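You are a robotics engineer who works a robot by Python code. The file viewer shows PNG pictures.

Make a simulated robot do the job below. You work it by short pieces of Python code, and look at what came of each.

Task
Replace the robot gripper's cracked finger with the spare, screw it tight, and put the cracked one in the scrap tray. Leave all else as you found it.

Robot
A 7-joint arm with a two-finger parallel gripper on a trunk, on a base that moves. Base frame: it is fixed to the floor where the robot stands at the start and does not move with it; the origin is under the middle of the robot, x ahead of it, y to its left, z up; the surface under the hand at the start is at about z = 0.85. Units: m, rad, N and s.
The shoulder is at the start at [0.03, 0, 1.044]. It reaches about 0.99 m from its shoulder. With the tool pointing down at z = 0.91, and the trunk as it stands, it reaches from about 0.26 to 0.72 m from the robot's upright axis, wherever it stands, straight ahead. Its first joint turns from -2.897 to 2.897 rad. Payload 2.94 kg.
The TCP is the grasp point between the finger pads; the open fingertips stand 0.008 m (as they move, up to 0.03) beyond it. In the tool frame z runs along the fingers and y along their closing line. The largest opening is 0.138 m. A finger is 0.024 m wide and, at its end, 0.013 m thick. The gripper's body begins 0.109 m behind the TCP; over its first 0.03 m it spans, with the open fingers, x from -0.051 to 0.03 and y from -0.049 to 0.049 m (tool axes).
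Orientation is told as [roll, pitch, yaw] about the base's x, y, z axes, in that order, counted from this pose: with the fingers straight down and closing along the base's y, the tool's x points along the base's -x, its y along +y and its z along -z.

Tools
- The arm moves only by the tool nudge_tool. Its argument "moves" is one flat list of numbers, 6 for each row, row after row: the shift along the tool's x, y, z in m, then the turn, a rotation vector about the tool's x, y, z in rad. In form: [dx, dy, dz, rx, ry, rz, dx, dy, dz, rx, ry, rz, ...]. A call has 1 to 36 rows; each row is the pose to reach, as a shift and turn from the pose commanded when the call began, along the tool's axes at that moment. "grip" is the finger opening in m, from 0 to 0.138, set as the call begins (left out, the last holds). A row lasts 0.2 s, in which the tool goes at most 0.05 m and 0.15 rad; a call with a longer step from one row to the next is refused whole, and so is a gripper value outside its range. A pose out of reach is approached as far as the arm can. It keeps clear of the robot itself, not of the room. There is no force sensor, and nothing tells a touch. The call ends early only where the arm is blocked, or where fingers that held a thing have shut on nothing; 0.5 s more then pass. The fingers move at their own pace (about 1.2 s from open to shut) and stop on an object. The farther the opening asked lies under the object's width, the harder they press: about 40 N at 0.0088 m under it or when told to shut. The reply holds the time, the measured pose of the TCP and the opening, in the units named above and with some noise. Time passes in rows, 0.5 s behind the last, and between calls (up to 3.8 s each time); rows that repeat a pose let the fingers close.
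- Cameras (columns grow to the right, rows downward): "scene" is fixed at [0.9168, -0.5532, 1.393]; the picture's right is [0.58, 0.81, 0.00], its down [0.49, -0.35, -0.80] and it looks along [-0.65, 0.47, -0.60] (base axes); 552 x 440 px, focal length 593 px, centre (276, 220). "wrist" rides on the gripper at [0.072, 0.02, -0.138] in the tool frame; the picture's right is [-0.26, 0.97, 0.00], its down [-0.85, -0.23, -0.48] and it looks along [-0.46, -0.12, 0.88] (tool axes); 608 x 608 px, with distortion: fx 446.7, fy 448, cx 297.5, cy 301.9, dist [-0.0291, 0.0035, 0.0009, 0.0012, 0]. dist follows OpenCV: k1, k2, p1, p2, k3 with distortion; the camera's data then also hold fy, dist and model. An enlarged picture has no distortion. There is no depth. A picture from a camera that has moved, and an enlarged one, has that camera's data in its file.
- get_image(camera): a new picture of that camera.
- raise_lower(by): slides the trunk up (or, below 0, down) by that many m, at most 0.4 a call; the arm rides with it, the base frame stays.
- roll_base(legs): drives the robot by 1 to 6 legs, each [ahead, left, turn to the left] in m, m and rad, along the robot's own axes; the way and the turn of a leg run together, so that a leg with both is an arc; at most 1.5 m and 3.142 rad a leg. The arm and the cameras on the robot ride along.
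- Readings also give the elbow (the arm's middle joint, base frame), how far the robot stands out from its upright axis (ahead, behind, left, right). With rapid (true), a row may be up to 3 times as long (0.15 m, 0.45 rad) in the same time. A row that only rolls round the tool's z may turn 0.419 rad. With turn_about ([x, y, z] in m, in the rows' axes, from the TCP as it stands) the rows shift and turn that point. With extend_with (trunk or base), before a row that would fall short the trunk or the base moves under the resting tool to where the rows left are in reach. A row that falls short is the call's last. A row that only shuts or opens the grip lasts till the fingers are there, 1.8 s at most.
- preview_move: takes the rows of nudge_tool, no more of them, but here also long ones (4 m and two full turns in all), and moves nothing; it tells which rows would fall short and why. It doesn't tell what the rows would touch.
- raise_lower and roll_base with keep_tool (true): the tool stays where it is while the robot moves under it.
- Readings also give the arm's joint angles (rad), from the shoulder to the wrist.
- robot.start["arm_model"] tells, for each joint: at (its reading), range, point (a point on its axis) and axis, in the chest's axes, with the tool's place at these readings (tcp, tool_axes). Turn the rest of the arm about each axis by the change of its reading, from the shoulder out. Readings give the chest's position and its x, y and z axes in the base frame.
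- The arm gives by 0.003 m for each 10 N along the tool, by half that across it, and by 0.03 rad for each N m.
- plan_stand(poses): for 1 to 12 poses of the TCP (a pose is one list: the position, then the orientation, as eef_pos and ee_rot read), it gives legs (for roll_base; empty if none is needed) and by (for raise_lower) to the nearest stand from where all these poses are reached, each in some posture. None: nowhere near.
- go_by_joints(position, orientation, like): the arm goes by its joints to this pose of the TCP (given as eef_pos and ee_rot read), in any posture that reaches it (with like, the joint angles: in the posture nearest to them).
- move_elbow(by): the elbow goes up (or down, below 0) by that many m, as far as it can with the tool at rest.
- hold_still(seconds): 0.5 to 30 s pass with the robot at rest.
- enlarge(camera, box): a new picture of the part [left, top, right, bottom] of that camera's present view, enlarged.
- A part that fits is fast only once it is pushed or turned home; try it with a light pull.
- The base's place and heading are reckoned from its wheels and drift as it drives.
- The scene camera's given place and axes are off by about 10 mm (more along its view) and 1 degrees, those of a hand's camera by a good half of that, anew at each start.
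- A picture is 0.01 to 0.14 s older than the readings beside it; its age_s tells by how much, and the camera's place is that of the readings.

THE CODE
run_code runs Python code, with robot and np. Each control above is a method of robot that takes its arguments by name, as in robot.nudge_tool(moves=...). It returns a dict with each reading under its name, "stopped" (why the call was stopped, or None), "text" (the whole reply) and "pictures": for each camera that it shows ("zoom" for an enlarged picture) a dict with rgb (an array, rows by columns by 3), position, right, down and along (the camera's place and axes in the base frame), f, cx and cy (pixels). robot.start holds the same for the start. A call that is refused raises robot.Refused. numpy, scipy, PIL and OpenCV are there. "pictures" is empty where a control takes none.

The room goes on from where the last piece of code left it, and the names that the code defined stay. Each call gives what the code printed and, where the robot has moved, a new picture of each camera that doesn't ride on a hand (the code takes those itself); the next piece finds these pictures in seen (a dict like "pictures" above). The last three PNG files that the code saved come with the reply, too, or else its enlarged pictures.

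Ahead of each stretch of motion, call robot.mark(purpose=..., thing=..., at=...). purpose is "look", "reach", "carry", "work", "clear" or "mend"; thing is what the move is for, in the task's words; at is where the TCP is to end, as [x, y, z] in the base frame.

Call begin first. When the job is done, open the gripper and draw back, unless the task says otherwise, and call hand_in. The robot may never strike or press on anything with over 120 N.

Request:
begin()

```text
The code runs in /workdir/runs/start0.
clock: 0.0
eef_pos: [0.2792, -0.2177, 1.0618]
ee_rot: [0.001, 0.0, 0.002]
finger_gap: 0.1381
joint angles: [0.038, -0.164, -0.604, 2.009, -0.098, 1.271, -0.607]
elbow: [-0.0043, -0.0202, 1.4019]
trunk travel left (down, up): [-0.265, 0.189]
robot x, y, heading: [0.0017, 0.0029, -0.003]
stands out: [0.33, 0.283, 0.283, 0.311]
chest position: [0.0001, 0.0003, 1.0452]
chest axes: [[1.0, 0.0, 0.0], [0.0, 1.0, 0.0], [0.0, 0.0, 1.0]]
at 0 s; pictures: scene
```

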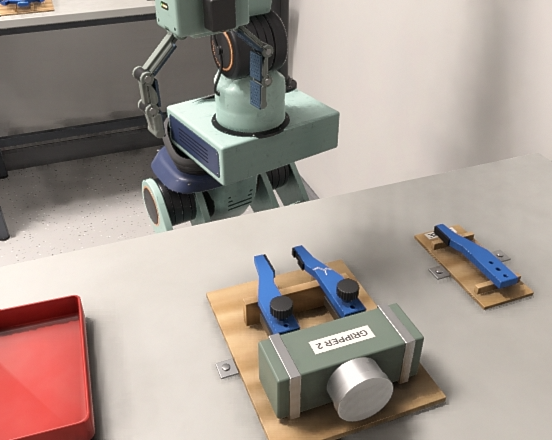

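```python
from PIL import Image
print(robot.start.keys())
print(robot.start['arm_model'])
def save(p,name): Image.fromarray(p['rgb']).save(name)
r=robot.enlarge(camera='scene',box=[230,220,390,350]); save(r['pictures']['zoom'],'a.png'); z1=r['pictures']['zoom']
print({k:v for k,v in z1.items() if k!='rgb'}, z1['rgb'].shape)
r=robot.enlarge(camera='scene',box=[400,200,550,320]); save(r['pictures']['zoom'],'b.png'); z2=r['pictures']['zoom']
r=robot.get_image(camera='wrist'); save(r['pictures']['wrist'],'c.png'); w0=r['pictures']['wrist']
print({k:v for k,v in w0.items() if k!='rgb'})
print(r['text'])
```

```text
dict_keys(['stopped', 'text', 'clock', 'eef_pos', 'ee_rot', 'finger_gap', 'joint angles', 'elbow', 'trunk travel left (down, up)', 'robot x, y, heading', 'stands out', 'chest position', 'chest axes', 'pictures', 'arm_model'])
{'at': [0.0391, -0.16406, -0.60371, 2.00835, -0.09721, 1.2699, -0.60772], 'range': [[-2.86234, 2.86234], [-1.46608, 2.05949], [-2.56563, 2.56563], [0.03491, 2.56563], [-2.86234, 2.86234], [-2.00713, 2.00713], [-3.00197, 3.00197]], 'point': [[0.03, 0.0, -0.14], [0.03, 0.0, 0.0], [0.0124, 0.0007, 0.1065], [-0.0017, -0.0182, 0.3598], [0.0925, -0.0877, 0.3591], [0.2791, -0.2175, 0.2886], [0.2791, -0.2175, 0.2186]], 'axis': [[0.0, 0.0, -1.0], [0.0391, 0.9992, 0.0], [-0.1632, 0.0064, 0.9866], [0.5918, 0.8007, 0.0927], [0.7842, -0.5453, -0.2963], [0.5709, 0.821, 0.0001], [0.0001, 0.0, -1.0]], 'slides': [False, False, False, False, False, False, False], 'tcp': [0.2791, -0.2175, 0.0166], 'tool_axes': [[-1.0, 0.0, -0.0001], [0.0, 1.0, 0.0], [0.0001, 0.0, -1.0]]}
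{'position': array([ 0.9168, -0.5532,  1.393 ]), 'right': array([0.5806, 0.8142, 0.    ]), 'down': array([ 0.486 , -0.3466, -0.8023]), 'along': array([-0.6532,  0.4658, -0.597 ]), 'f': 2008.6, 'cx': 160.9, 'cy': 0.0, 'age_s': 0.024} (440, 552, 3)
{'position': array([ 0.2066, -0.1975,  1.1993]), 'right': array([ 0.2627,  0.9649, -0.0014]), 'down': array([ 0.8487, -0.2304,  0.476 ]), 'along': array([ 0.459 , -0.1262, -0.8795]), 'f': 446.7, 'cx': 297.5, 'cy': 301.9, 'fy': 448.0, 'dist': array([-0.0291,  0.0035,  0.0009,  0.0012,  0.    ]), 'model': 'radial', 'age_s': 0.022}
taken
at 0 s; pictures: a.png, b.png, c.png
```

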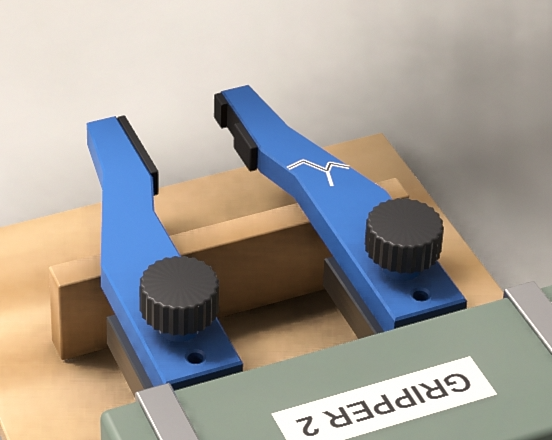

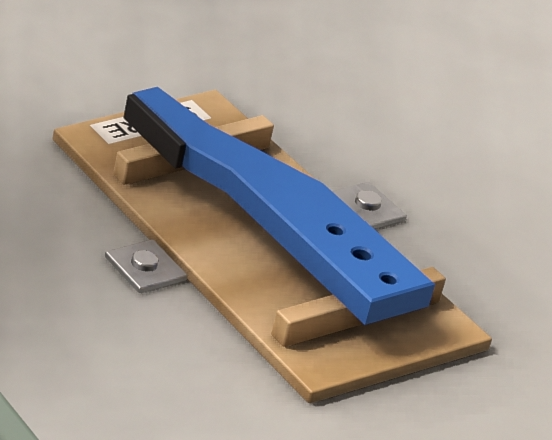

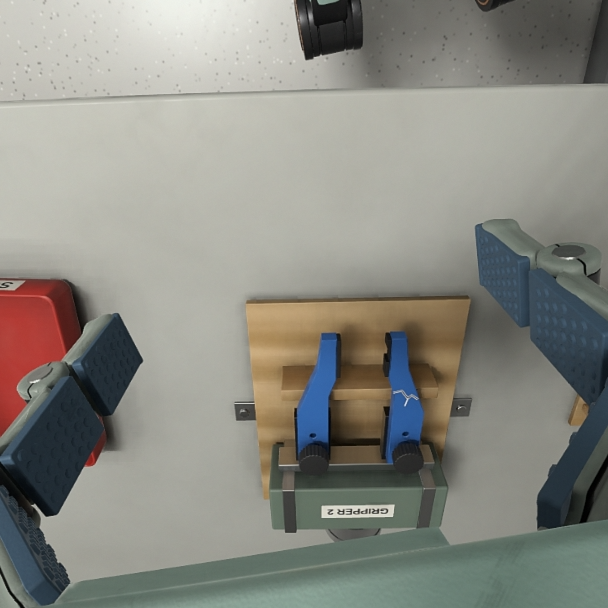

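```python
def zoom(cam,box,name):
    r=robot.enlarge(camera=cam,box=box); p=r['pictures']['zoom']; save(p,name); return p
wz1=zoom('wrist',[280,320,450,490],'a.png')
print({k:v for k,v in wz1.items() if k!='rgb'}, wz1['rgb'].shape)
sz1=zoom('scene',[305,255,397,328],'b.png')
print({k:v for k,v in sz1.items() if k!='rgb'}, sz1['rgb'].shape)
sz2=zoom('scene',[0,0,276,220],'c.png')
s0=robot.get_image(camera='scene')['pictures']['scene']
print({k:v for k,v in s0.items() if k!='rgb'})
```

```text
{'position': array([ 0.2066, -0.1975,  1.1993]), 'right': array([ 0.2627,  0.9649, -0.0014]), 'down': array([ 0.8487, -0.2304,  0.476 ]), 'along': array([ 0.459 , -0.1262, -0.8795]), 'f': 1588.2, 'cx': 62.8, 'cy': -63.5, 'age_s': 0.022} (608, 608, 3)
{'position': array([ 0.9168, -0.5532,  1.393 ]), 'right': array([0.5806, 0.8142, 0.    ]), 'down': array([ 0.486 , -0.3466, -0.8023]), 'along': array([-0.6532,  0.4658, -0.597 ]), 'f': 3560.6, 'cx': -174.0, 'cy': -209.0, 'age_s': 0.024} (440, 552, 3)
{'position': array([ 0.9168, -0.5532,  1.393 ]), 'right': array([0.5806, 0.8142, 0.    ]), 'down': array([ 0.486 , -0.3466, -0.8023]), 'along': array([-0.6532,  0.4658, -0.597 ]), 'f': 593.4, 'cx': 276.0, 'cy': 220.0, 'age_s': 0.024}
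at 0 s; pictures: a.png, b.png, c.png
```

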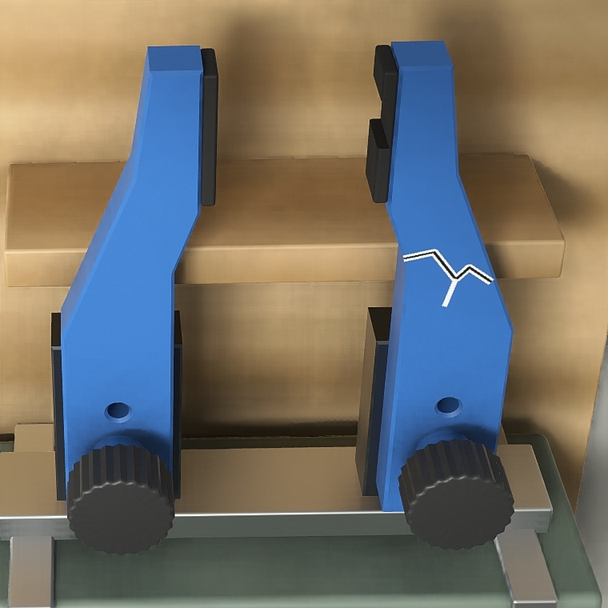

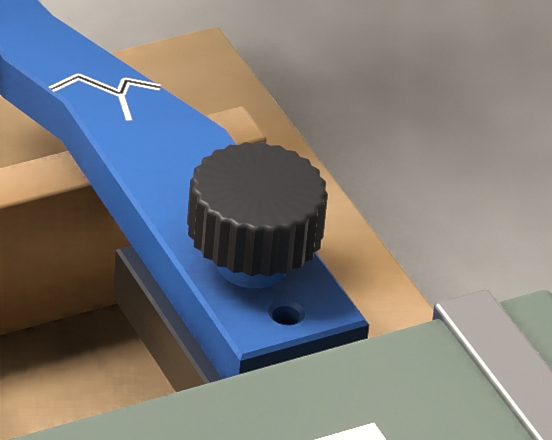

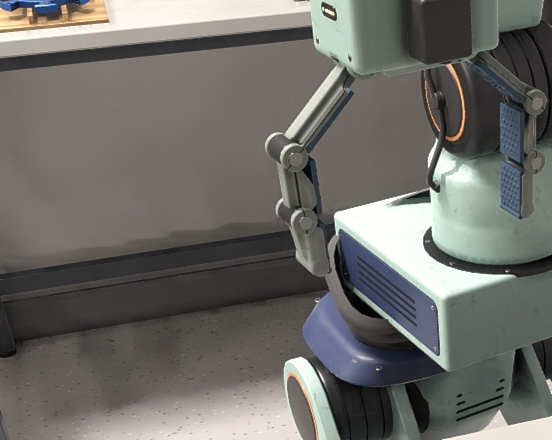

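```python
import cv2
from scipy.spatial.transform import Rotation as Rot
np.set_printoptions(precision=4,suppress=True,linewidth=160)
def ray(p,uv):
    u,v=uv
    if 'dist' in p and p.get('dist') is not None:
        K=np.array([[p['f'],0,p['cx']],[0,p.get('fy',p['f']),p['cy']],[0,0,1]])
        x,y=cv2.undistortPoints(np.array([[[u,v]]],float),K,np.array(p['dist'],float))[0,0]
    else:
        x=(u-p['cx'])/p['f']; y=(v-p['cy'])/p['f']
    d=x*np.array(p['right'])+y*np.array(p['down'])+np.array(p['along'])
    return np.array(p['position'],float), d/np.linalg.norm(d)
def tri(*obs):
    A=np.zeros((3,3));b=np.zeros(3);rs=[ray(p,uv) for p,uv in obs]
    for o,d in rs:
        M=np.eye(3)-np.outer(d,d);A+=M;b+=M@o
    X=np.linalg.solve(A,b)
    return X,[round(float(np.linalg.norm(np.cross(X-o,d))),4) for o,d in rs]
def atz(p,uv,z):
    o,d=ray(p,uv); return o+d*(z-o[2])/d[2]
print('knob c',tri((wz1,(459,502)),(sz1,(258,186))))
print('knob g',tri((wz1,(120,509)),(z1,(179,283))))
print('crack',tri((wz1,(455,279)),(sz1,(122,93))))
print('tip',tri((wz1,(452,67)),(z1,(248,85))))
print('tipg',tri((wz1,(149,72)),(z1,(87,123))))
print('board',tri((w0,(247,302)),(s0,(207,293))))
print('board',tri((w0,(470,298)),(s0,(343,260))))
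print('bolt',tri((w0,(243,411)),(s0,(226,367))))
for n,uv in dict(h1=(335,229),h2=(361,253),h3=(388,278),tip1=(134,92),tip2=(157,87),e1=(370,298),e2=(433,281)).items():
    print(n,atz(z2,uv,0.885))
for uv in [(79,296),(0,310),(92,420)]: print('tray',atz(s0,uv,0.88))
for uv in [(70,282),(0,280),(95,462)]: print('tray',atz(w0,uv,0.88))
```

```text
knob c (array([ 0.5443, -0.1835,  0.9097]), [0.0008, 0.0008])
knob g (array([ 0.523, -0.267,  0.911]), [0.0018, 0.0018])
crack (array([ 0.4895, -0.1719,  0.8889]), [0.0007, 0.0007])
tip (array([ 0.4283, -0.1628,  0.8856]), [0.0007, 0.0007])
tipg (array([ 0.411 , -0.2305,  0.8867]), [0.0021, 0.0021])
board (array([ 0.3857, -0.2924,  0.8353]), [0.0029, 0.0029])
board (array([ 0.4377, -0.0927,  0.8307]), [0.0008, 0.0008])
bolt (array([ 0.509 , -0.3379,  0.8367]), [0.0026, 0.0026])
h1 [0.6001 0.0182 0.885 ]
h2 [0.6137 0.0151 0.885 ]
h3 [0.6276 0.012  0.885 ]
tip1 [0.5028 0.0211 0.885 ]
tip2 [0.5057 0.0308 0.885 ]
e1 [ 0.6304 -0.0016  0.885 ]
e2 [0.6376 0.0234 0.885 ]
tray [ 0.3423 -0.4424  0.88  ]
tray [ 0.3104 -0.5285  0.88  ]
tray [ 0.5209 -0.4961  0.88  ]
tray [ 0.3079 -0.4145  0.88  ]
tray [ 0.2911 -0.469   0.88  ]
tray [ 0.4977 -0.4917  0.88  ]
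at 0 s; pictures: none, as the robot has not moved
```

```python
wz2=zoom('wrist',[260,380,460,580],'a.png')
sz3=zoom('scene',[245,275,445,435],'b.png')
sz4=zoom('scene',[100,0,330,183],'c.png')
```

```text
at 0 s; pictures: a.png, b.png, c.png
```

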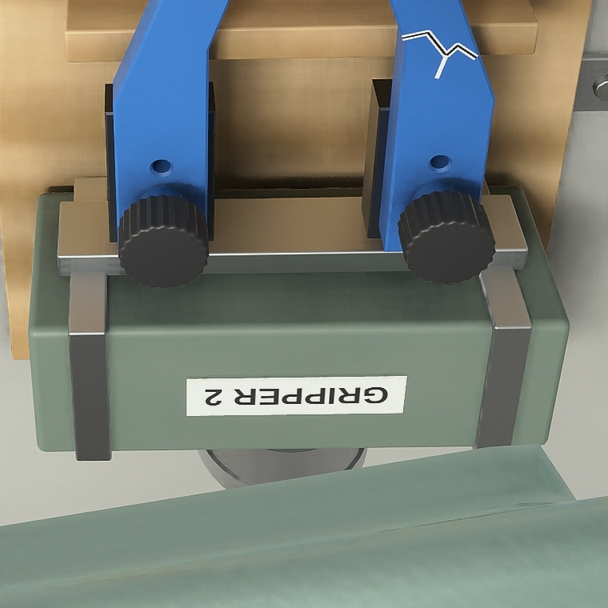

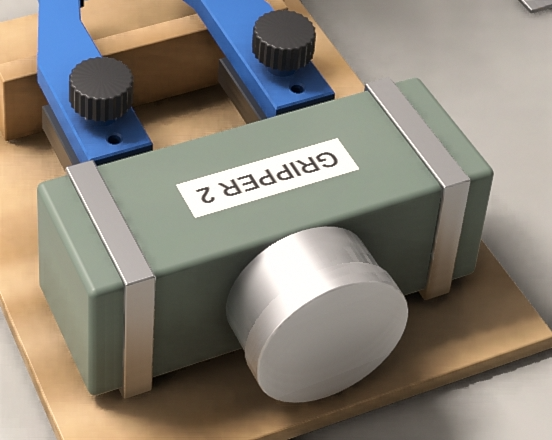

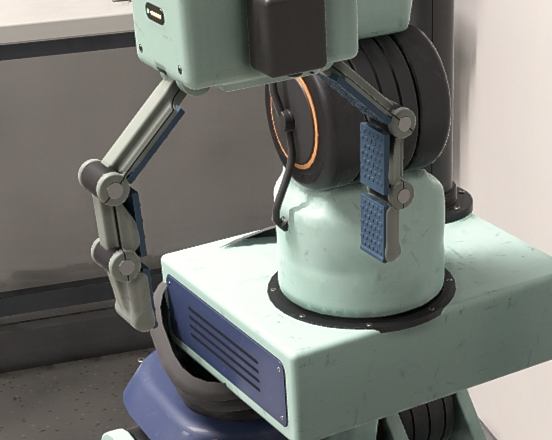

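```python
P=dict(lab1=((186,378),(176,185)),lab2=((407,376),(338,138)),lab3=((403,413),(359,169)),lab4=((187,416),(194,217)),
 sL1=((69,334),(66,167)),sL2=((105,334),(93,161)),sR1=((494,329),(365,84)),sR2=((531,328),(388,78)),sL3=((76,461),(126,282)),sL4=((111,460),(155,276)))
for k,(a,b) in P.items(): print(k,tri((wz2,a),(sz3,b)))
print('hole near',atz(wz1,(448,405),0.888),'hole far',atz(sz1,(287,313),0.888))
print('pad tip', tri((w0,(476,225)),(sz4,(361,247))), tri((w0,(480,284)),(sz4,(384,262))))
R0=np.diag([-1.,1,-1])
def Rof(rpy): return Rot.from_euler('xyz',rpy).as_matrix()@R0
AM=robot.start['arm_model']
def fk(q,chest=np.array([0,0,1.0452]),axes=np.eye(3)):
    T=np.eye(4)
    for i in range(7):
        a=np.array(AM['axis'][i]);a/=np.linalg.norm(a);p=np.array(AM['point'][i])
        R=Rot.from_rotvec(a*(q[i]-AM['at'][i])).as_matrix();M=np.eye(4);M[:3,:3]=R;M[:3,3]=p-R@p;T=T@M
    return chest+T[:3,:3]@np.array(AM['tcp'])+T[:3,3], T[:3,:3]@np.array(AM['tool_axes']).T
cmd_p=np.array([0.2791,-0.2175,1.0618]); cmd_R=Rof([0,0,0])
def rows_for(poses):
    out=[]
    for p,R in poses:
        out+=list(cmd_R.T@(np.array(p)-cmd_p))+list(Rot.from_matrix(cmd_R.T@R).as_rotvec())
    return [float(x) for x in out]
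for yaw in [0,-1.82,-3.0]:
    r=robot.preview_move(moves=rows_for([([0.544,-0.184,0.98],Rof([0,0,yaw])),([0.544,-0.184,0.925],Rof([0,0,yaw]))])); print(yaw,r['text'])
r=robot.get_image(camera='wrist'); print({k:v for k,v in r.items() if k!='pictures'})
```

```text
lab1 (array([ 0.5853, -0.2754,  0.9085]), [0.0013, 0.0013])
lab2 (array([ 0.6035, -0.206 ,  0.908 ]), [0.0005, 0.0005])
lab3 (array([ 0.6208, -0.2106,  0.9084]), [0.0003, 0.0003])
lab4 (array([ 0.6026, -0.2798,  0.9094]), [0.0009, 0.0009])
sL1 (array([ 0.5535, -0.3058,  0.9097]), [0.0016, 0.0016])
sL2 (array([ 0.5569, -0.295 ,  0.9093]), [0.0014, 0.0014])
sR1 (array([ 0.5876, -0.1759,  0.9082]), [0.0001, 0.0001])
sR2 (array([ 0.5903, -0.1647,  0.9079]), [0.0003, 0.0003])
sL3 (array([ 0.6132, -0.3206,  0.9115]), [0.0015, 0.0015])
sL4 (array([ 0.6167, -0.3097,  0.9106]), [0.0012, 0.0012])
hole near [ 0.5321 -0.1807  0.888 ] hole far [ 0.5587 -0.1854  0.888 ]
pad tip (array([ 0.28  , -0.1439,  1.0318]), [0.0012, 0.0012]) (array([ 0.3056, -0.145 ,  1.033 ]), [0.001, 0.001])
0 every row is in reach
-1.82 every row is in reach
-3.0 every row is in reach
{'stopped': None, 'text': 'taken', 'taken': ''}
at 0 s; pictures: scene
```

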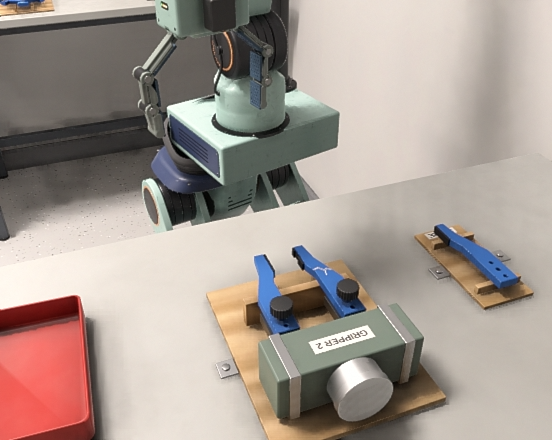

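```python
cmd_yaw=0.0
LOG=[]
def ease(n,a=0.25):
    t=np.linspace(0,1,2001); v=np.minimum(1,np.minimum(t,1-t)/a+0.15); s=np.cumsum(v); s=(s-s[0])/(s[-1]-s[0])
    return np.interp(np.arange(1,n+1)/n,t,s)
def show(r):
    print('t',r['clock'],'stopped',r['stopped'],'pos',r['eef_pos'],'rot',r['ee_rot'],'gap',r['finger_gap'],'q',r['joint angles'],'| cmd',cmd_p,round(cmd_yaw,4))
def send(pts,grip=None):
    """pts: list of [x,y,z,yaw]; tool straight down"""
    global cmd_p,cmd_yaw,cmd_R
    rows=[]
    for q in pts:
        rows+=list(cmd_R.T@(np.array(q[:3])-cmd_p))+[0,0,-(q[3]-cmd_yaw)]
    kw={} if grip is None else dict(grip=grip)
    r=robot.nudge_tool(moves=[float(x) for x in rows],**kw)
    cmd_p=np.array(pts[-1][:3],float); cmd_yaw=float(pts[-1][3]); cmd_R=Rof([0,0,cmd_yaw])
    LOG.append((cmd_p.copy(),cmd_yaw,{k:v for k,v in r.items() if k!='pictures'}))
    show(r)
    if r['stopped']: print(r['text'])
    return r
def line(p,yaw,v=0.035,w=0.14,nmin=2):
    a=np.r_[cmd_p,cmd_yaw]; b=np.r_[p,yaw]
    n=nmin
    while True:
        s=ease(n); ds=np.diff(np.r_[0,s]).max()
        if ds*np.linalg.norm(b[:3]-a[:3])<=v and ds*abs(b[3]-a[3])<=w: break
        n+=1
    return [a+(b-a)*x for x in s]
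robot.mark(purpose='reach',thing='thumb screw of the cracked finger',at=[0.518,-0.185,0.95])
r=send(line([0.44,-0.195,1.04],-1.2),grip=0.06)
print(r['text'], r['pictures'].keys())
w1=robot.get_image(camera='wrist')['pictures']['wrist']; save(w1,'a.png')
print({k:v for k,v in w1.items() if k!='rgb'})
```

```text
t 2.7 stopped None pos [0.4393, -0.1939, 1.0374] rot [-0.001, 0.003, -1.2] gap 0.0595 q [-0.012, 0.248, -0.545, 1.674, 0.136, 1.257, 0.637] | cmd [ 0.44  -0.195  1.04 ] -1.2
clock: 2.7
eef_pos: [0.4393, -0.1939, 1.0374]
ee_rot: [-0.001, 0.003, -1.2]
finger_gap: 0.0595
joint angles: [-0.012, 0.248, -0.545, 1.674, 0.136, 1.257, 0.637]
elbow: [0.1482, -0.0149, 1.3851]
joints allow a turn about the tool's z of: [3.142, -3.665]
trunk travel left (down, up): [-0.265, 0.189]
robot x, y, heading: [0.0017, 0.0029, -0.003]
stands out: [0.495, 0.283, 0.283, 0.283]
chest position: [-0.0, 0.0003, 1.0452]
chest axes: [[1.0, 0.0, 0.0001], [0.0, 1.0, 0.0], [-0.0001, 0.0, 1.0]] dict_keys([])
{'position': array([ 0.4334, -0.1198,  1.1759]), 'right': array([ 0.9943,  0.1073, -0.0002]), 'down': array([ 0.0944, -0.8747,  0.4753]), 'along': array([ 0.0509, -0.4726, -0.8799]), 'f': 446.7, 'cx': 297.5, 'cy': 301.9, 'fy': 448.0, 'dist': array([-0.0291,  0.0035,  0.0009,  0.0012,  0.    ]), 'model': 'radial', 'age_s': 0.018}
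at 3 s; pictures: scene, a.png
```

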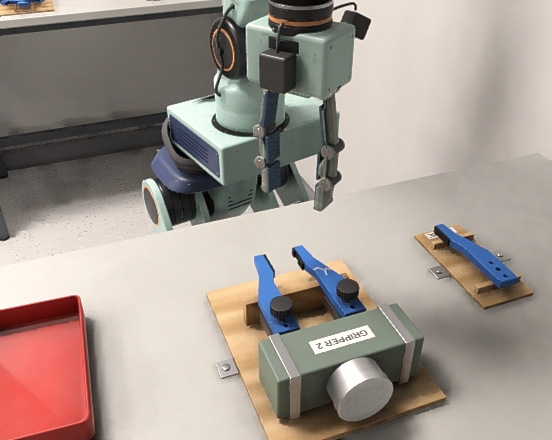

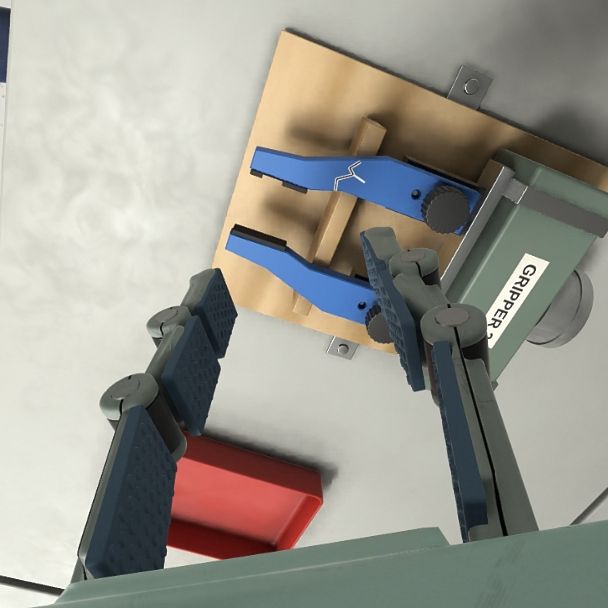

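```python
w1a=zoom('wrist',[320,110,500,290],'a.png')
w1b=zoom('wrist',[428,140,608,320],'b.png')
s1a=zoom('scene',[240,120,360,216],'c.png')
w1c=robot.enlarge(camera='wrist',box=[210,110,390,290])['pictures']['zoom']
w1d=robot.enlarge(camera='wrist',box=[150,220,430,500])['pictures']['zoom']
for p in (w1,w1a,w1b,w1c,w1d): print(p['position'],p['right'],p['along'],p['f'],p['cx'],p['cy'])
```

```text
[ 0.4334 -0.1198  1.1759] [ 0.9943  0.1073 -0.0002] [ 0.0509 -0.4726 -0.8799] 446.7 297.5 301.9
[ 0.4334 -0.1198  1.1759] [ 0.9943  0.1073 -0.0002] [ 0.0509 -0.4726 -0.8799] 1492.6 -75.2 647.2
[ 0.4334 -0.1198  1.1759] [ 0.9943  0.1073 -0.0002] [ 0.0509 -0.4726 -0.8799] 1472.2 -430.7 544.9
[ 0.4334 -0.1198  1.1759] [ 0.9943  0.1073 -0.0002] [ 0.0509 -0.4726 -0.8799] 1497.4 296.0 647.1
[ 0.4334 -0.1198  1.1759] [ 0.9943  0.1073 -0.0002] [ 0.0509 -0.4726 -0.8799] 962.6 320.9 177.9
at 3 s; pictures: a.png, b.png, c.png
```

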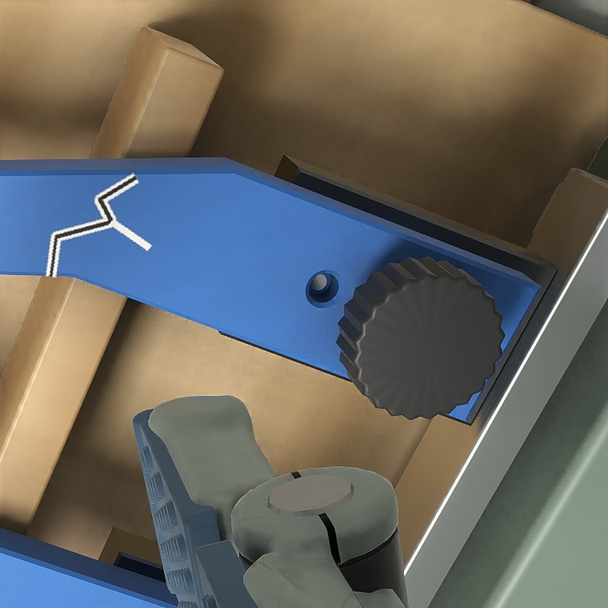

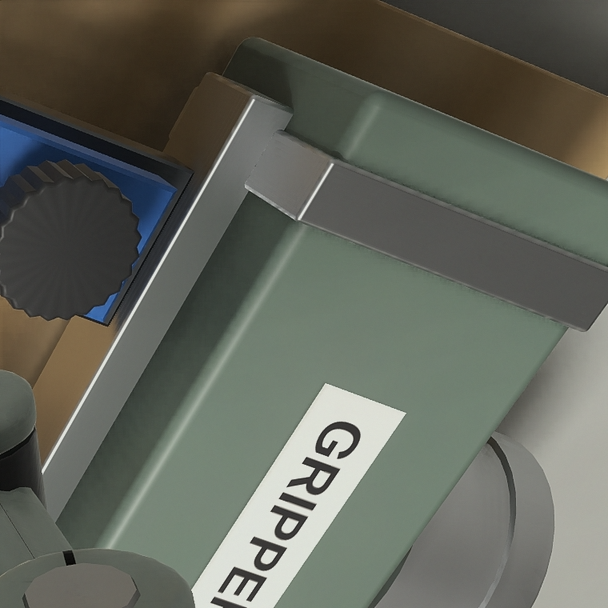

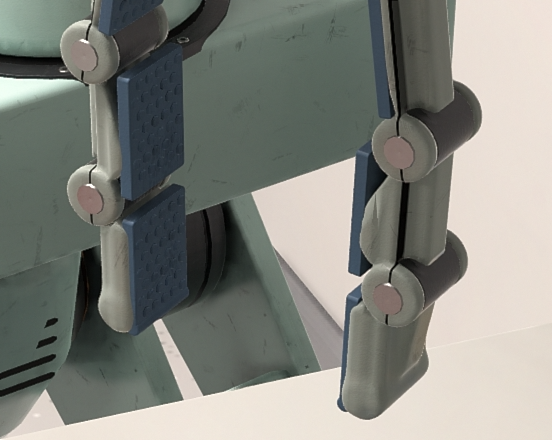

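```python
save(w1c,'a.png');save(w1d,'b.png')
```

```text
at 3 s; pictures: a.png, b.png
```

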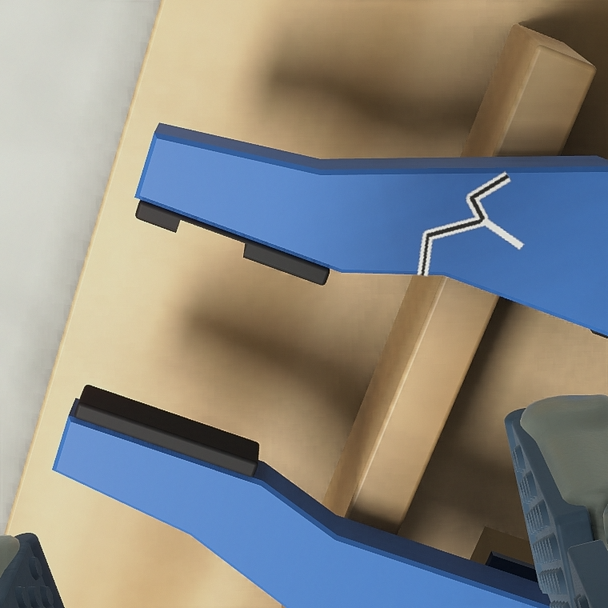

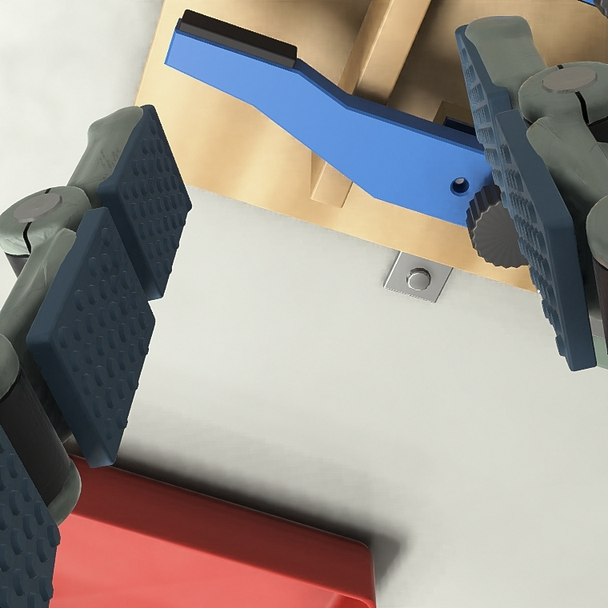

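```python
from scipy.optimize import least_squares
OBS=[]  # name, picture, uv, cam, stand, sigma
def add(stand,p,sig=1.5,**pts):
    for k,uv in pts.items(): OBS.append((k,p,np.array(uv,float),'s' if stand=='s' else 'w',stand,sig))
add(0,wz1,knob=(459,502),knobg=(120,509),crk=(455,279),crk2=(445,306),crk3=(434,253),tipo=(452,67),tipi=(398,69),tipgo=(149,72),tipgi=(200,71),hn=(448,406),hng=(118,411),bend=(512,331))
add(0,wz2,**{k:v[0] for k,v in P.items()}); add('s',sz3,**{k:v[1] for k,v in P.items()})
add(0,w0,1.0,b1=(247,302),b2=(470,298),bolt1=(243,412),bolt2=(461,408))
add('s',s0,1.0,b1=(207,293),b2=(343,260),bolt1=(226,366))
add('s',sz1,2,knob=(258,186),crk=(122,93),crk2=(128,120),crk3=(79,76))
add('s',z1,knobg=(179,283),tipo=(248,85),tipi=(221,90),tipgo=(87,123),tipgi=(115,117))
add(1,w1a,knob=(429,347),crk=(111,221),crk2=(150,248),crk3=(55,237),hn=(322,288),bend=(236,173))
add(1,w1b,lab2=(326,383),lab3=(406,412),sR1=(298,220),sR2=(333,161))
add(1,w1c,tipo=(155,137),tipi=(136,197),tipgo=(53,469),tipgi=(70,417))
add(1,w1d,hng=(460,186),bolt1=(420,279))
add(1,w1,1.0,b2=(283,30),bolt2=(472,87))
def camR(p): 
    R=np.array([p['right'],p['down'],p['along']],float).T
    u,_,vt=np.linalg.svd(R); return u@vt
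def corr(p,e):
    R=camR(p); return np.array(p['position'],float)+R@e[3:], R@Rot.from_rotvec(e[:3]).as_matrix()
def proj0(p,o,R,X):
    c=(np.asarray(X,float)-o)@R; x=c[...,0]/c[...,2]; y=c[...,1]/c[...,2]
    if p.get('dist') is not None:
        k1,k2,p1,p2,k3=p['dist']; r2=x*x+y*y; k=1+k1*r2+k2*r2*r2
        x,y=x*k+2*p1*x*y+p2*(r2+2*x*x), y*k+p1*(r2+2*y*y)+2*p2*x*y
    return np.stack([p['f']*x+p['cx'],p.get('fy',p['f'])*y+p['cy']],-1)
EXTRA=[]
def bundle(verbose=True):
    global EW,ES,PT,EST,SOL
    names=sorted({o[0] for o in OBS if len({q[4] for q in OBS if q[0]==o[0]})>1}); stands=sorted({o[4] for o in OBS if o[4]!='s'})
    ob=[o for o in OBS if o[0] in names]
    X0=np.array([tri(*[(o[1],o[2]) for o in ob if o[0]==n])[0] for n in names])
    ns=len(stands)
    def un(x): return x[:6],x[6:12],dict(zip(stands,x[12:12+6*ns].reshape(-1,6))),dict(zip(names,x[12+6*ns:].reshape(-1,3)))
    def res(x):
        ew,es,st,pt=un(x); out=[]; cache={}
        for n,p,uv,c,s,sig in ob:
            if id(p) not in cache: cache[id(p)]=corr(p,es if c=='s' else ew+st[s])
            out+=list((proj0(p,*cache[id(p)],pt[n])-uv)/sig)
        out+=list(ew/np.r_[[0.008]*3,[0.005]*3])+list(es/np.r_[[0.015]*3,0.01,0.01,0.02])
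        for s in stands: out+=list(st[s]/np.r_[[0.0008]*3,[0.0002]*3])
        for f in EXTRA: out+=list(f(ew,es,st,pt))
        return np.array(out)
    SOL=least_squares(res,np.r_[np.zeros(12+6*ns),X0.ravel()],x_scale=0.001,loss='soft_l1',f_scale=2)
    EW,ES,EST,PT=un(SOL.x); sd=un(np.sqrt(np.diag(np.linalg.inv(SOL.jac.T@SOL.jac))))
    print('EW',EW,sd[0]);print('ES',ES,sd[1])
    rr=res(SOL.x)[:2*len(ob)].reshape(-1,2); print('rms',np.sqrt((rr**2).mean()),[(o[0],o[4],r_.round(1)) for o,r_ in zip(ob,rr) if np.abs(r_).max()>1.7])
    if verbose:
        for n in names: print(n,PT[n],sd[3][n])
        for s in stands: print(s,EST[s])
bundle()
```

```text
EW [ 0.0027 -0.0042 -0.0002  0.0013 -0.0019 -0.0026] [0.0029 0.0051 0.0061 0.0023 0.0041 0.0047]
ES [ 0.029  -0.009  -0.007  -0.0035  0.0049  0.0093] [0.0077 0.0065 0.0075 0.0052 0.0069 0.0109]
rms 0.6045685936495014 [('knob', 0, array([0.5, 4.8])), ('knob', 1, array([-1.9, -0.5]))]
b1 [ 0.3733 -0.2905  0.8508] [0.0011 0.0011 0.0075]
b2 [ 0.4219 -0.0986  0.8504] [0.0019 0.0039 0.0076]
bend [ 0.494  -0.1621  0.9018] [0.0024 0.0029 0.0068]
bolt1 [ 0.4962 -0.3345  0.8496] [0.0022 0.0013 0.0074]
bolt2 [ 0.551  -0.1178  0.8469] [0.0036 0.0037 0.0078]
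crk [ 0.4732 -0.1729  0.9024] [0.002  0.0027 0.0068]
crk2 [ 0.481  -0.1769  0.9024] [0.0021 0.0026 0.0068]
crk3 [ 0.4637 -0.1767  0.9026] [0.0019 0.0026 0.0068]
hn [ 0.514  -0.1808  0.9023] [0.0027 0.0026 0.0068]
hng [ 0.4943 -0.262   0.902 ] [0.0022 0.0014 0.0068]
knob [ 0.5288 -0.1844  0.9217] [0.0029 0.0026 0.0065]
knobg [ 0.5078 -0.2654  0.9212] [0.0024 0.0014 0.0065]
lab1 [ 0.5695 -0.2735  0.9174] [0.0034 0.0016 0.0065]
lab2 [ 0.5863 -0.2056  0.9177] [0.0038 0.0024 0.0065]
lab3 [ 0.6035 -0.2098  0.9176] [0.0041 0.0024 0.0065]
lab4 [ 0.5867 -0.2777  0.918 ] [0.0037 0.0017 0.0065]
sL1 [ 0.5386 -0.3033  0.9187] [0.0029 0.0013 0.0065]
sL2 [ 0.5418 -0.2927  0.9184] [0.0029 0.0013 0.0065]
sL3 [ 0.5979 -0.318   0.9193] [0.0039 0.0016 0.0065]
sL4 [ 0.6013 -0.3071  0.9185] [0.004  0.0016 0.0065]
sR1 [ 0.5702 -0.1759  0.9185] [0.0036 0.0028 0.0066]
sR2 [ 0.5728 -0.1651  0.9184] [0.0037 0.003  0.0066]
tipgi [ 0.4001 -0.2189  0.901 ] [0.0009 0.0019 0.0068]
tipgo [ 0.3972 -0.2299  0.9012] [0.0009 0.0017 0.0068]
tipi [ 0.4106 -0.1758  0.9018] [0.0012 0.0026 0.0068]
tipo [ 0.4134 -0.1648  0.9017] [0.0013 0.0028 0.0068]
0 [ 0.0001  0.     -0.0002 -0.     -0.      0.    ]
1 [-0.     -0.      0.0002  0.      0.     -0.    ]
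at 3 s; pictures: none, as the robot has not moved
```

```python
robot.mark(purpose='reach',thing='thumb screw of the cracked finger',at=[0.529,-0.184,0.975])
r=send(line([0.529,-0.185,0.977],-3.3),grip=0.044)
w2=robot.get_image(camera='wrist')['pictures']['wrist']; save(w2,'a.png')
def proj(p,X,cam='w'): return proj0(p,*corr(p,EW if cam=='w' else ES),X)
def box_at(uv,h,cam='w'):
    W,H=(608,608) if cam=='w' else (552,440); hv=h*H/W
    u=min(max(uv[0],h),W-h); v=min(max(uv[1],hv),H-hv)
    return [int(round(u-h)),int(round(v-hv)),int(round(u+h)),int(round(v+hv))]
print(proj(w2,PT['knob']))
w2a=zoom('wrist',box_at(proj(w2,(PT['knob']+PT['crk'])/2),100),'b.png')
s2a=zoom('scene',box_at(proj(s0,PT['knob']+[0,0,0.025],'s'),65,'s'),'c.png')
```

```text
t 7.0 stopped None pos [0.5296, -0.1851, 0.9765] rot [0.001, 0.001, 2.983] gap 0.0435 q [-0.222, 0.618, -0.871, 1.482, 0.482, 1.265, 2.597] | cmd [ 0.529 -0.185  0.977] -3.3
[295.1603 251.1176]
at 7 s; pictures: scene, a.png, b.png, c.png
```

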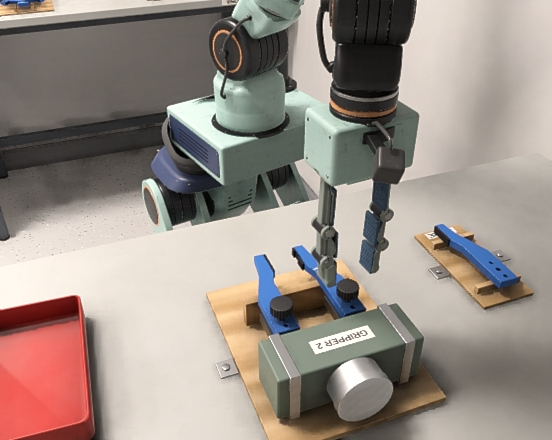

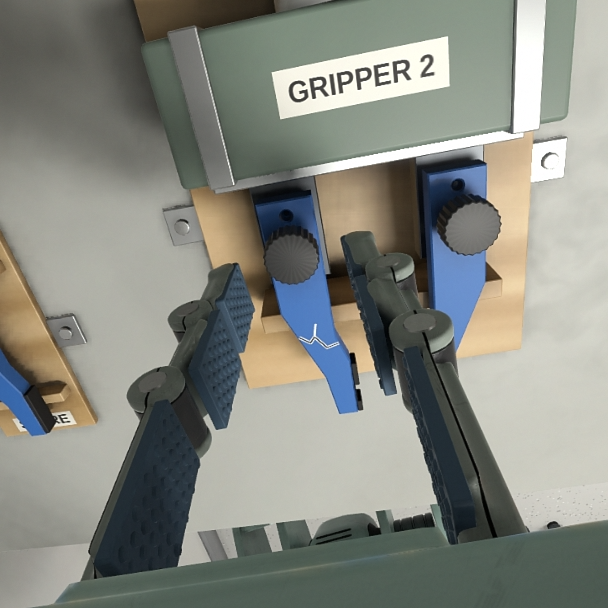

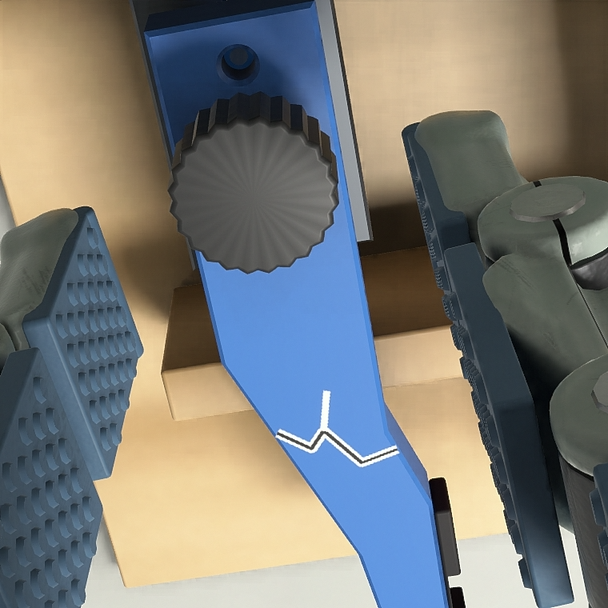

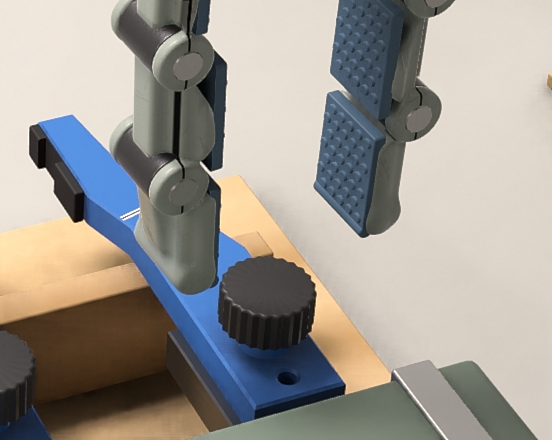

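```python
w2b=zoom('wrist',[190,10,470,290],'a.png')
w2c=zoom('wrist',[400,100,580,280],'b.png')
w2d=zoom('wrist',[0,270,180,450],'c.png')
```

```text
at 7 s; pictures: a.png, b.png, c.png
```

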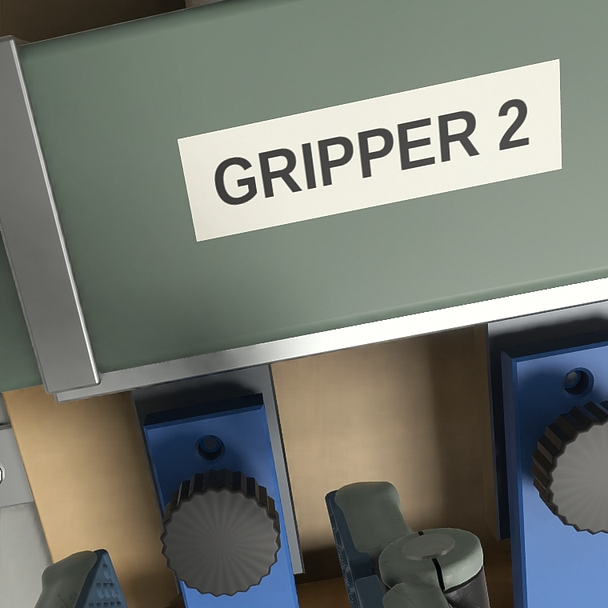

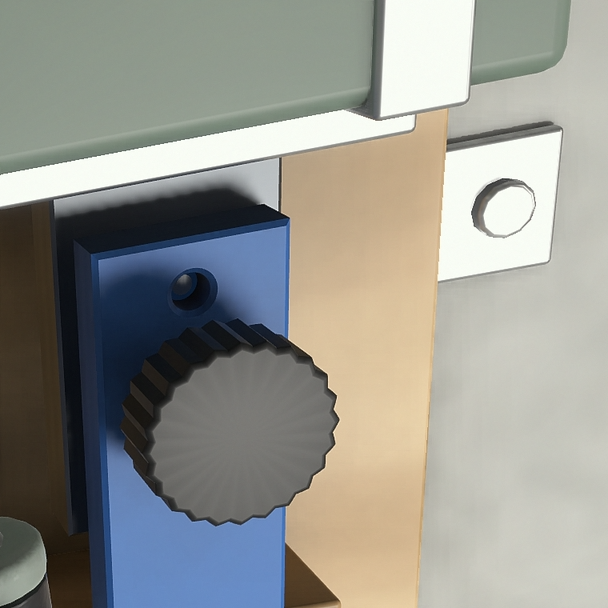

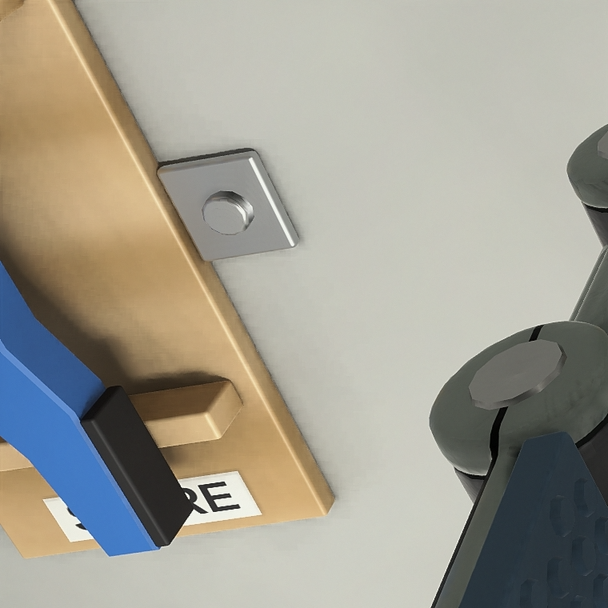

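```python
w2e=zoom('wrist',[238,185,340,287],'a.png')
w2f=zoom('wrist',[160,200,430,470],'b.png')
s2b=zoom('scene',[410,215,502,288],'c.png')
```

```text
at 7 s; pictures: a.png, b.png, c.png
```

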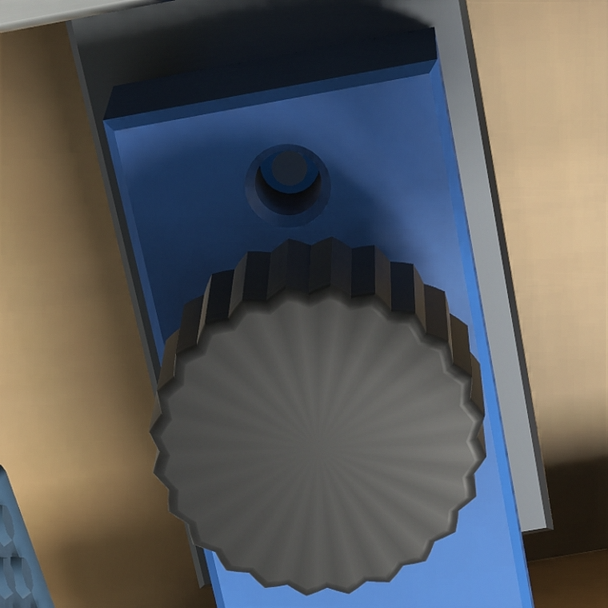

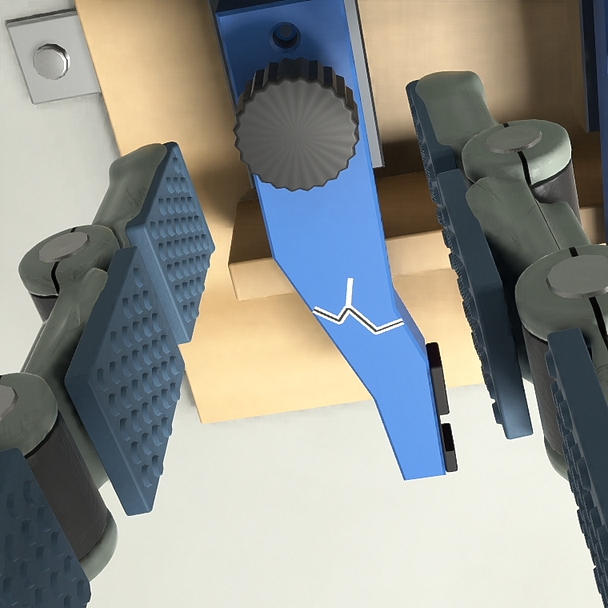

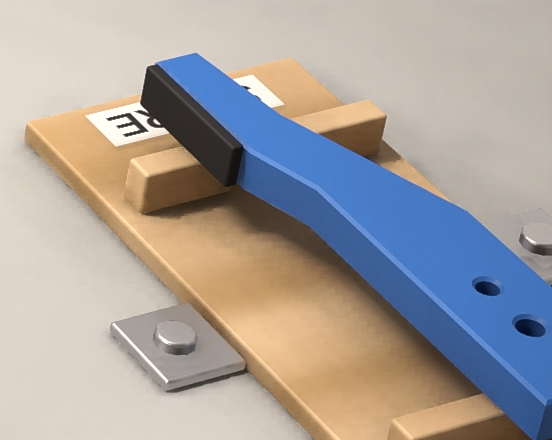

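```python
OBS[:]=[o for o in OBS if not(o[4]==0 and o[0] in('knob','knobg'))]
add(2,w2e,2.5,knob=(318,444),hf=(288,185))
add('s',sz1,2,hf=(287,313))
add(2,w2a,crk=(324,432),crk2=(327,391),crk3=(362,463),bend=(226,364))
add(2,w2b,lab3=(177.5,139),lab4=(559.5,59),lab1=(562,168),lab2=(197,241.5),sR1=(100,384),sR2=(46,393))
add(2,w2c,knobg=(243,435),bolt1=(509,211),sL2=(378,119),sL1=(470,102),hfg=(192,292))
add('s',z1,hfg=(195,358))
add(2,w2f,tipo=(405,479),tipi=(442,475),bolt2=(49,62),b2=(200,423))
add(2,w2d,bolt3=(225,215),stipo=(110,555),stipi=(157,549),sl1=(262,514),sl2=(238,471))
add('s',s2b,2,bolt3=(175,333),stipo=(196,54),stipi=(158,62),sl1=(85,115),sl2=(113,146))
bundle()
# own finger pivots, scene+wrist
def cp(p,cam='w',st=None):
    o,R=corr(p,(EW+(EST[st] if st is not None else 0)) if cam=='w' else ES); q=dict(p); q.update(position=o,right=R[:,0],down=R[:,1],along=R[:,2]); return q
r2=LOG[-1][2]; T2p=np.array(r2['eef_pos']);T2R=Rof(r2['ee_rot'])
for n,a,b in [('pivR',(515,138),(184,193)),('pivL',(63,246),(420,119)),('padL near tip',(172,142),(366,237)),('padL far tip',(214,249),(315,187)),('padR near tip',(410,81),(217,286))]:
    X,e=tri((cp(w2f),a),(cp(s2a,'s'),b)); print(n,T2R.T@(X-T2p),e)
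```

```text
EW [ 0.0022  0.0021 -0.0098 -0.0006 -0.0044 -0.0039] [0.0016 0.0022 0.0031 0.0007 0.0025 0.0045]
ES [ 0.0294 -0.0184 -0.0132  0.0043  0.0051  0.0069] [0.0033 0.0032 0.0032 0.0023 0.0046 0.0041]
rms 0.4529928131947042 [('bolt1', 1, array([-1.9,  1.3])), ('tipi', 2, array([ 2.3, -0.3]))]
b1 [ 0.3726 -0.2897  0.8488] [0.001  0.0009 0.0054]
b2 [ 0.4192 -0.0961  0.85  ] [0.0007 0.0006 0.0053]
bend [ 0.4926 -0.1593  0.9005] [0.0004 0.0004 0.0052]
bolt1 [ 0.4965 -0.3331  0.8484] [0.0006 0.0007 0.0053]
bolt2 [ 0.5485 -0.1137  0.8475] [0.0006 0.0007 0.0053]
bolt3 [0.5141 0.003  0.8485] [0.0012 0.0022 0.0058]
crk [ 0.4719 -0.1703  0.9009] [0.0003 0.0003 0.0052]
crk2 [ 0.4798 -0.1742  0.9008] [0.0003 0.0003 0.0052]
crk3 [ 0.4624 -0.1743  0.9009] [0.0003 0.0003 0.0052]
hf [ 0.5431 -0.1848  0.9006] [0.0005 0.0005 0.0052]
hfg [ 0.5236 -0.2669  0.8999] [0.0005 0.0004 0.0052]
hn [ 0.5131 -0.1779  0.9006] [0.0005 0.0004 0.0052]
hng [ 0.4942 -0.2599  0.9002] [0.0007 0.0005 0.0052]
knob [ 0.5283 -0.1813  0.9209] [0.0004 0.0004 0.0052]
knobg [ 0.5093 -0.2636  0.9212] [0.0006 0.0004 0.0052]
lab1 [ 0.5702 -0.2705  0.9158] [0.0006 0.0005 0.0052]
lab2 [ 0.5862 -0.2021  0.9161] [0.0006 0.0005 0.0052]
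lab3 [ 0.6038 -0.2062  0.9159] [0.0006 0.0006 0.0052]
lab4 [ 0.5877 -0.2745  0.9163] [0.0006 0.0006 0.0052]
sL1 [ 0.5393 -0.301   0.9171] [0.0005 0.0005 0.0052]
sL2 [ 0.5419 -0.29    0.917 ] [0.0005 0.0005 0.0052]
sL3 [ 0.5991 -0.3149  0.9177] [0.0009 0.0007 0.0052]
sL4 [ 0.6024 -0.304   0.9169] [0.0009 0.0007 0.0052]
sR1 [ 0.5695 -0.1723  0.9171] [0.0005 0.0005 0.0052]
sR2 [ 0.5721 -0.1613  0.9168] [0.0006 0.0005 0.0052]
sl1 [0.44   0.0497 0.8476] [0.0029 0.0044 0.0069]
sl2 [0.4541 0.0453 0.8485] [0.0025 0.0039 0.0066]
stipi [0.4545 0.0557 0.8701] [0.0026 0.0043 0.0065]
stipo [0.4574 0.0663 0.8703] [0.0025 0.0042 0.0064]
tipgi [ 0.3989 -0.2175  0.8992] [0.0004 0.0003 0.0052]
tipgo [ 0.3961 -0.2286  0.8994] [0.0004 0.0003 0.0052]
tipi [ 0.409  -0.1738  0.9001] [0.0004 0.0003 0.0052]
tipo [ 0.4117 -0.1628  0.8998] [0.0004 0.0004 0.0052]
0 [-0.0003  0.0004 -0.      0.0001  0.      0.    ]
1 [-0.0002 -0.0005  0.0002 -0.0001  0.     -0.0001]
2 [ 0.0005  0.0001 -0.0002  0.     -0.0001  0.0001]
pivR [ 0.0128  0.0348 -0.0023] [0.0, 0.0]
pivL [ 0.0126 -0.0368 -0.0027] [0.0001, 0.0001]
padL near tip [ 0.0112 -0.0245  0.0346] [0.0004, 0.0004]
padL far tip [-0.0131 -0.0235  0.0346] [0.0002, 0.0002]
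padR near tip [0.0114 0.0219 0.035 ] [0.0, 0.0]
at 7 s; pictures: none, as the robot has not moved
```

```python
add(2,w2f,1.0,pivR=(515,138),pivL=(63,246)); add(2,w2f,2,tL1=(172,142),tL2=(214,249),tR1=(410,81))
add('s',s2a,1.0,pivR=(184,193),pivL=(420,119)); add('s',s2a,2,tL1=(366,237),tL2=(315,187),tR1=(217,286))
def ex1(ew,es,st,pt):
    t=lambda n:T2R.T@(pt[n]-T2p)
    return [(t('pivR')[1]+t('pivL')[1])/2/0.0003,(t('pivR')[0]-t('pivL')[0])/0.0002,(t('pivR')[2]-t('pivL')[2])/0.0003,(t('tL1')[0]+t('tL2')[0])/2/0.0005,((t('tL1')[2]+t('tL2')[2]+t('tR1')[2])/3-0.0295)/0.0001]
EXTRA[:]=[ex1]
bundle()
for n in ['pivR','pivL','tL1','tL2','tR1']: print(n,T2R.T@(PT[n]-T2p))
q=cp(w2e,st=2); zk=PT['knob'][2]
print('knob dia',np.linalg.norm(atz(q,(150,433),zk)-atz(q,(486,456),zk)))
print('knob from this stand', atz(cp(w2e),(318,444),zk))
X=atz(q,(333,291),zk)
for h in (0.010,0.012,0.014): print(h,proj(w2e,X-[0,0,h]))
zf=PT['hf'][2]
print('chamfer dia',np.linalg.norm(atz(q,(246,185),zf)-atz(q,(331,185),zf)),'hole',np.linalg.norm(atz(q,(256,182),zf)-atz(q,(321,182),zf)))
print('corners',atz(q,(104,121),zf),atz(q,(438,59),zf))
```

```text
EW [ 0.0018  0.0002 -0.0066  0.0001 -0.0024 -0.0076] [0.0015 0.0018 0.0024 0.0005 0.0005 0.0011]
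ES [ 0.0295 -0.0152 -0.0117  0.002   0.0015  0.0058] [0.0028 0.0025 0.0026 0.0018 0.002  0.0028]
rms 0.4418597225254928 [('bolt1', 1, array([-1.8,  1.2])), ('tipi', 2, array([ 2.3, -0.3]))]
b1 [ 0.3725 -0.2895  0.8535] [0.001  0.0009 0.0015]
b2 [ 0.4197 -0.0963  0.8548] [0.0006 0.0006 0.0012]
bend [ 0.4928 -0.1597  0.9052] [0.0004 0.0003 0.0008]
bolt1 [ 0.4961 -0.3332  0.8532] [0.0005 0.0006 0.0011]
bolt2 [ 0.5487 -0.1144  0.8523] [0.0006 0.0006 0.0013]
bolt3 [0.515  0.0018 0.8538] [0.0011 0.002  0.0023]
crk [ 0.4721 -0.1706  0.9056] [0.0003 0.0003 0.0007]
crk2 [ 0.48   -0.1746  0.9055] [0.0003 0.0003 0.0007]
crk3 [ 0.4626 -0.1745  0.9056] [0.0003 0.0003 0.0007]
hf [ 0.5431 -0.1854  0.9054] [0.0005 0.0004 0.001 ]
hfg [ 0.5234 -0.2672  0.9046] [0.0005 0.0004 0.001 ]
hn [ 0.5133 -0.1783  0.9053] [0.0005 0.0004 0.001 ]
hng [ 0.4941 -0.2601  0.9049] [0.0007 0.0005 0.0011]
knob [ 0.5284 -0.1818  0.9255] [0.0004 0.0003 0.0007]
knobg [ 0.5091 -0.2639  0.9258] [0.0005 0.0004 0.001 ]
lab1 [ 0.5699 -0.271   0.9205] [0.0005 0.0005 0.0008]
lab2 [ 0.5861 -0.2027  0.9208] [0.0005 0.0004 0.0008]
lab3 [ 0.6036 -0.2069  0.9207] [0.0006 0.0004 0.0008]
lab4 [ 0.5873 -0.275   0.921 ] [0.0006 0.0005 0.0008]
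pivL [ 0.5481 -0.1517  0.9838] [0.0005 0.0004 0.0008]
pivR [ 0.5369 -0.2221  0.9837] [0.0005 0.0003 0.0008]
sL1 [ 0.5389 -0.3013  0.9218] [0.0005 0.0005 0.0008]
sL2 [ 0.5416 -0.2904  0.9217] [0.0005 0.0005 0.0008]
sL3 [ 0.5986 -0.3155  0.9225] [0.0008 0.0007 0.0008]
sL4 [ 0.6019 -0.3046  0.9217] [0.0008 0.0006 0.0008]
sR1 [ 0.5695 -0.1729  0.9218] [0.0005 0.0004 0.0008]
sR2 [ 0.5722 -0.1619  0.9215] [0.0005 0.0004 0.0008]
sl1 [0.4414 0.0484 0.853 ] [0.0027 0.0041 0.004 ]
sl2 [0.4554 0.0441 0.8539] [0.0023 0.0037 0.0036]
stipi [0.4559 0.0543 0.8755] [0.0024 0.004  0.0035]
stipo [0.4589 0.0649 0.8757] [0.0023 0.0039 0.0034]
tL1 [ 0.545  -0.1639  0.9472] [0.0006 0.0007 0.001 ]
tL2 [ 0.5212 -0.161   0.9474] [0.0007 0.0007 0.0011]
tR1 [ 0.5376 -0.2092  0.9465] [0.0007 0.0004 0.0009]
tipgi [ 0.399  -0.2174  0.9038] [0.0004 0.0003 0.0008]
tipgo [ 0.3961 -0.2286  0.9041] [0.0004 0.0003 0.0008]
tipi [ 0.4093 -0.1739  0.9047] [0.0003 0.0003 0.0008]
tipo [ 0.412  -0.1629  0.9044] [0.0004 0.0003 0.0008]
0 [-0.0003  0.0006 -0.0001  0.0001  0.0001  0.    ]
1 [-0.0004 -0.001   0.0002 -0.0002  0.0001 -0.0001]
2 [ 0.0008  0.0002 -0.0002  0.0001 -0.0002  0.0001]
pivR [ 0.0131  0.0354 -0.0072]
pivL [ 0.013  -0.0359 -0.0074]
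tL1 [ 0.0118 -0.0234  0.0293]
tL2 [-0.0122 -0.0225  0.0291]
tR1 [0.0117 0.0225 0.0301]
knob dia 0.026684062759632723
knob from this stand [ 0.5282 -0.1816  0.9255]
0.01 [335.674  244.3947]
0.012 [335.8885 236.3724]
0.014 [336.0997 228.4804]
chamfer dia 0.007078859668210034 hole 0.005410265794878633
corners [ 0.5541 -0.1738  0.9054] [ 0.5477 -0.2009  0.9054]
at 7 s; pictures: none, as the robot has not moved
```

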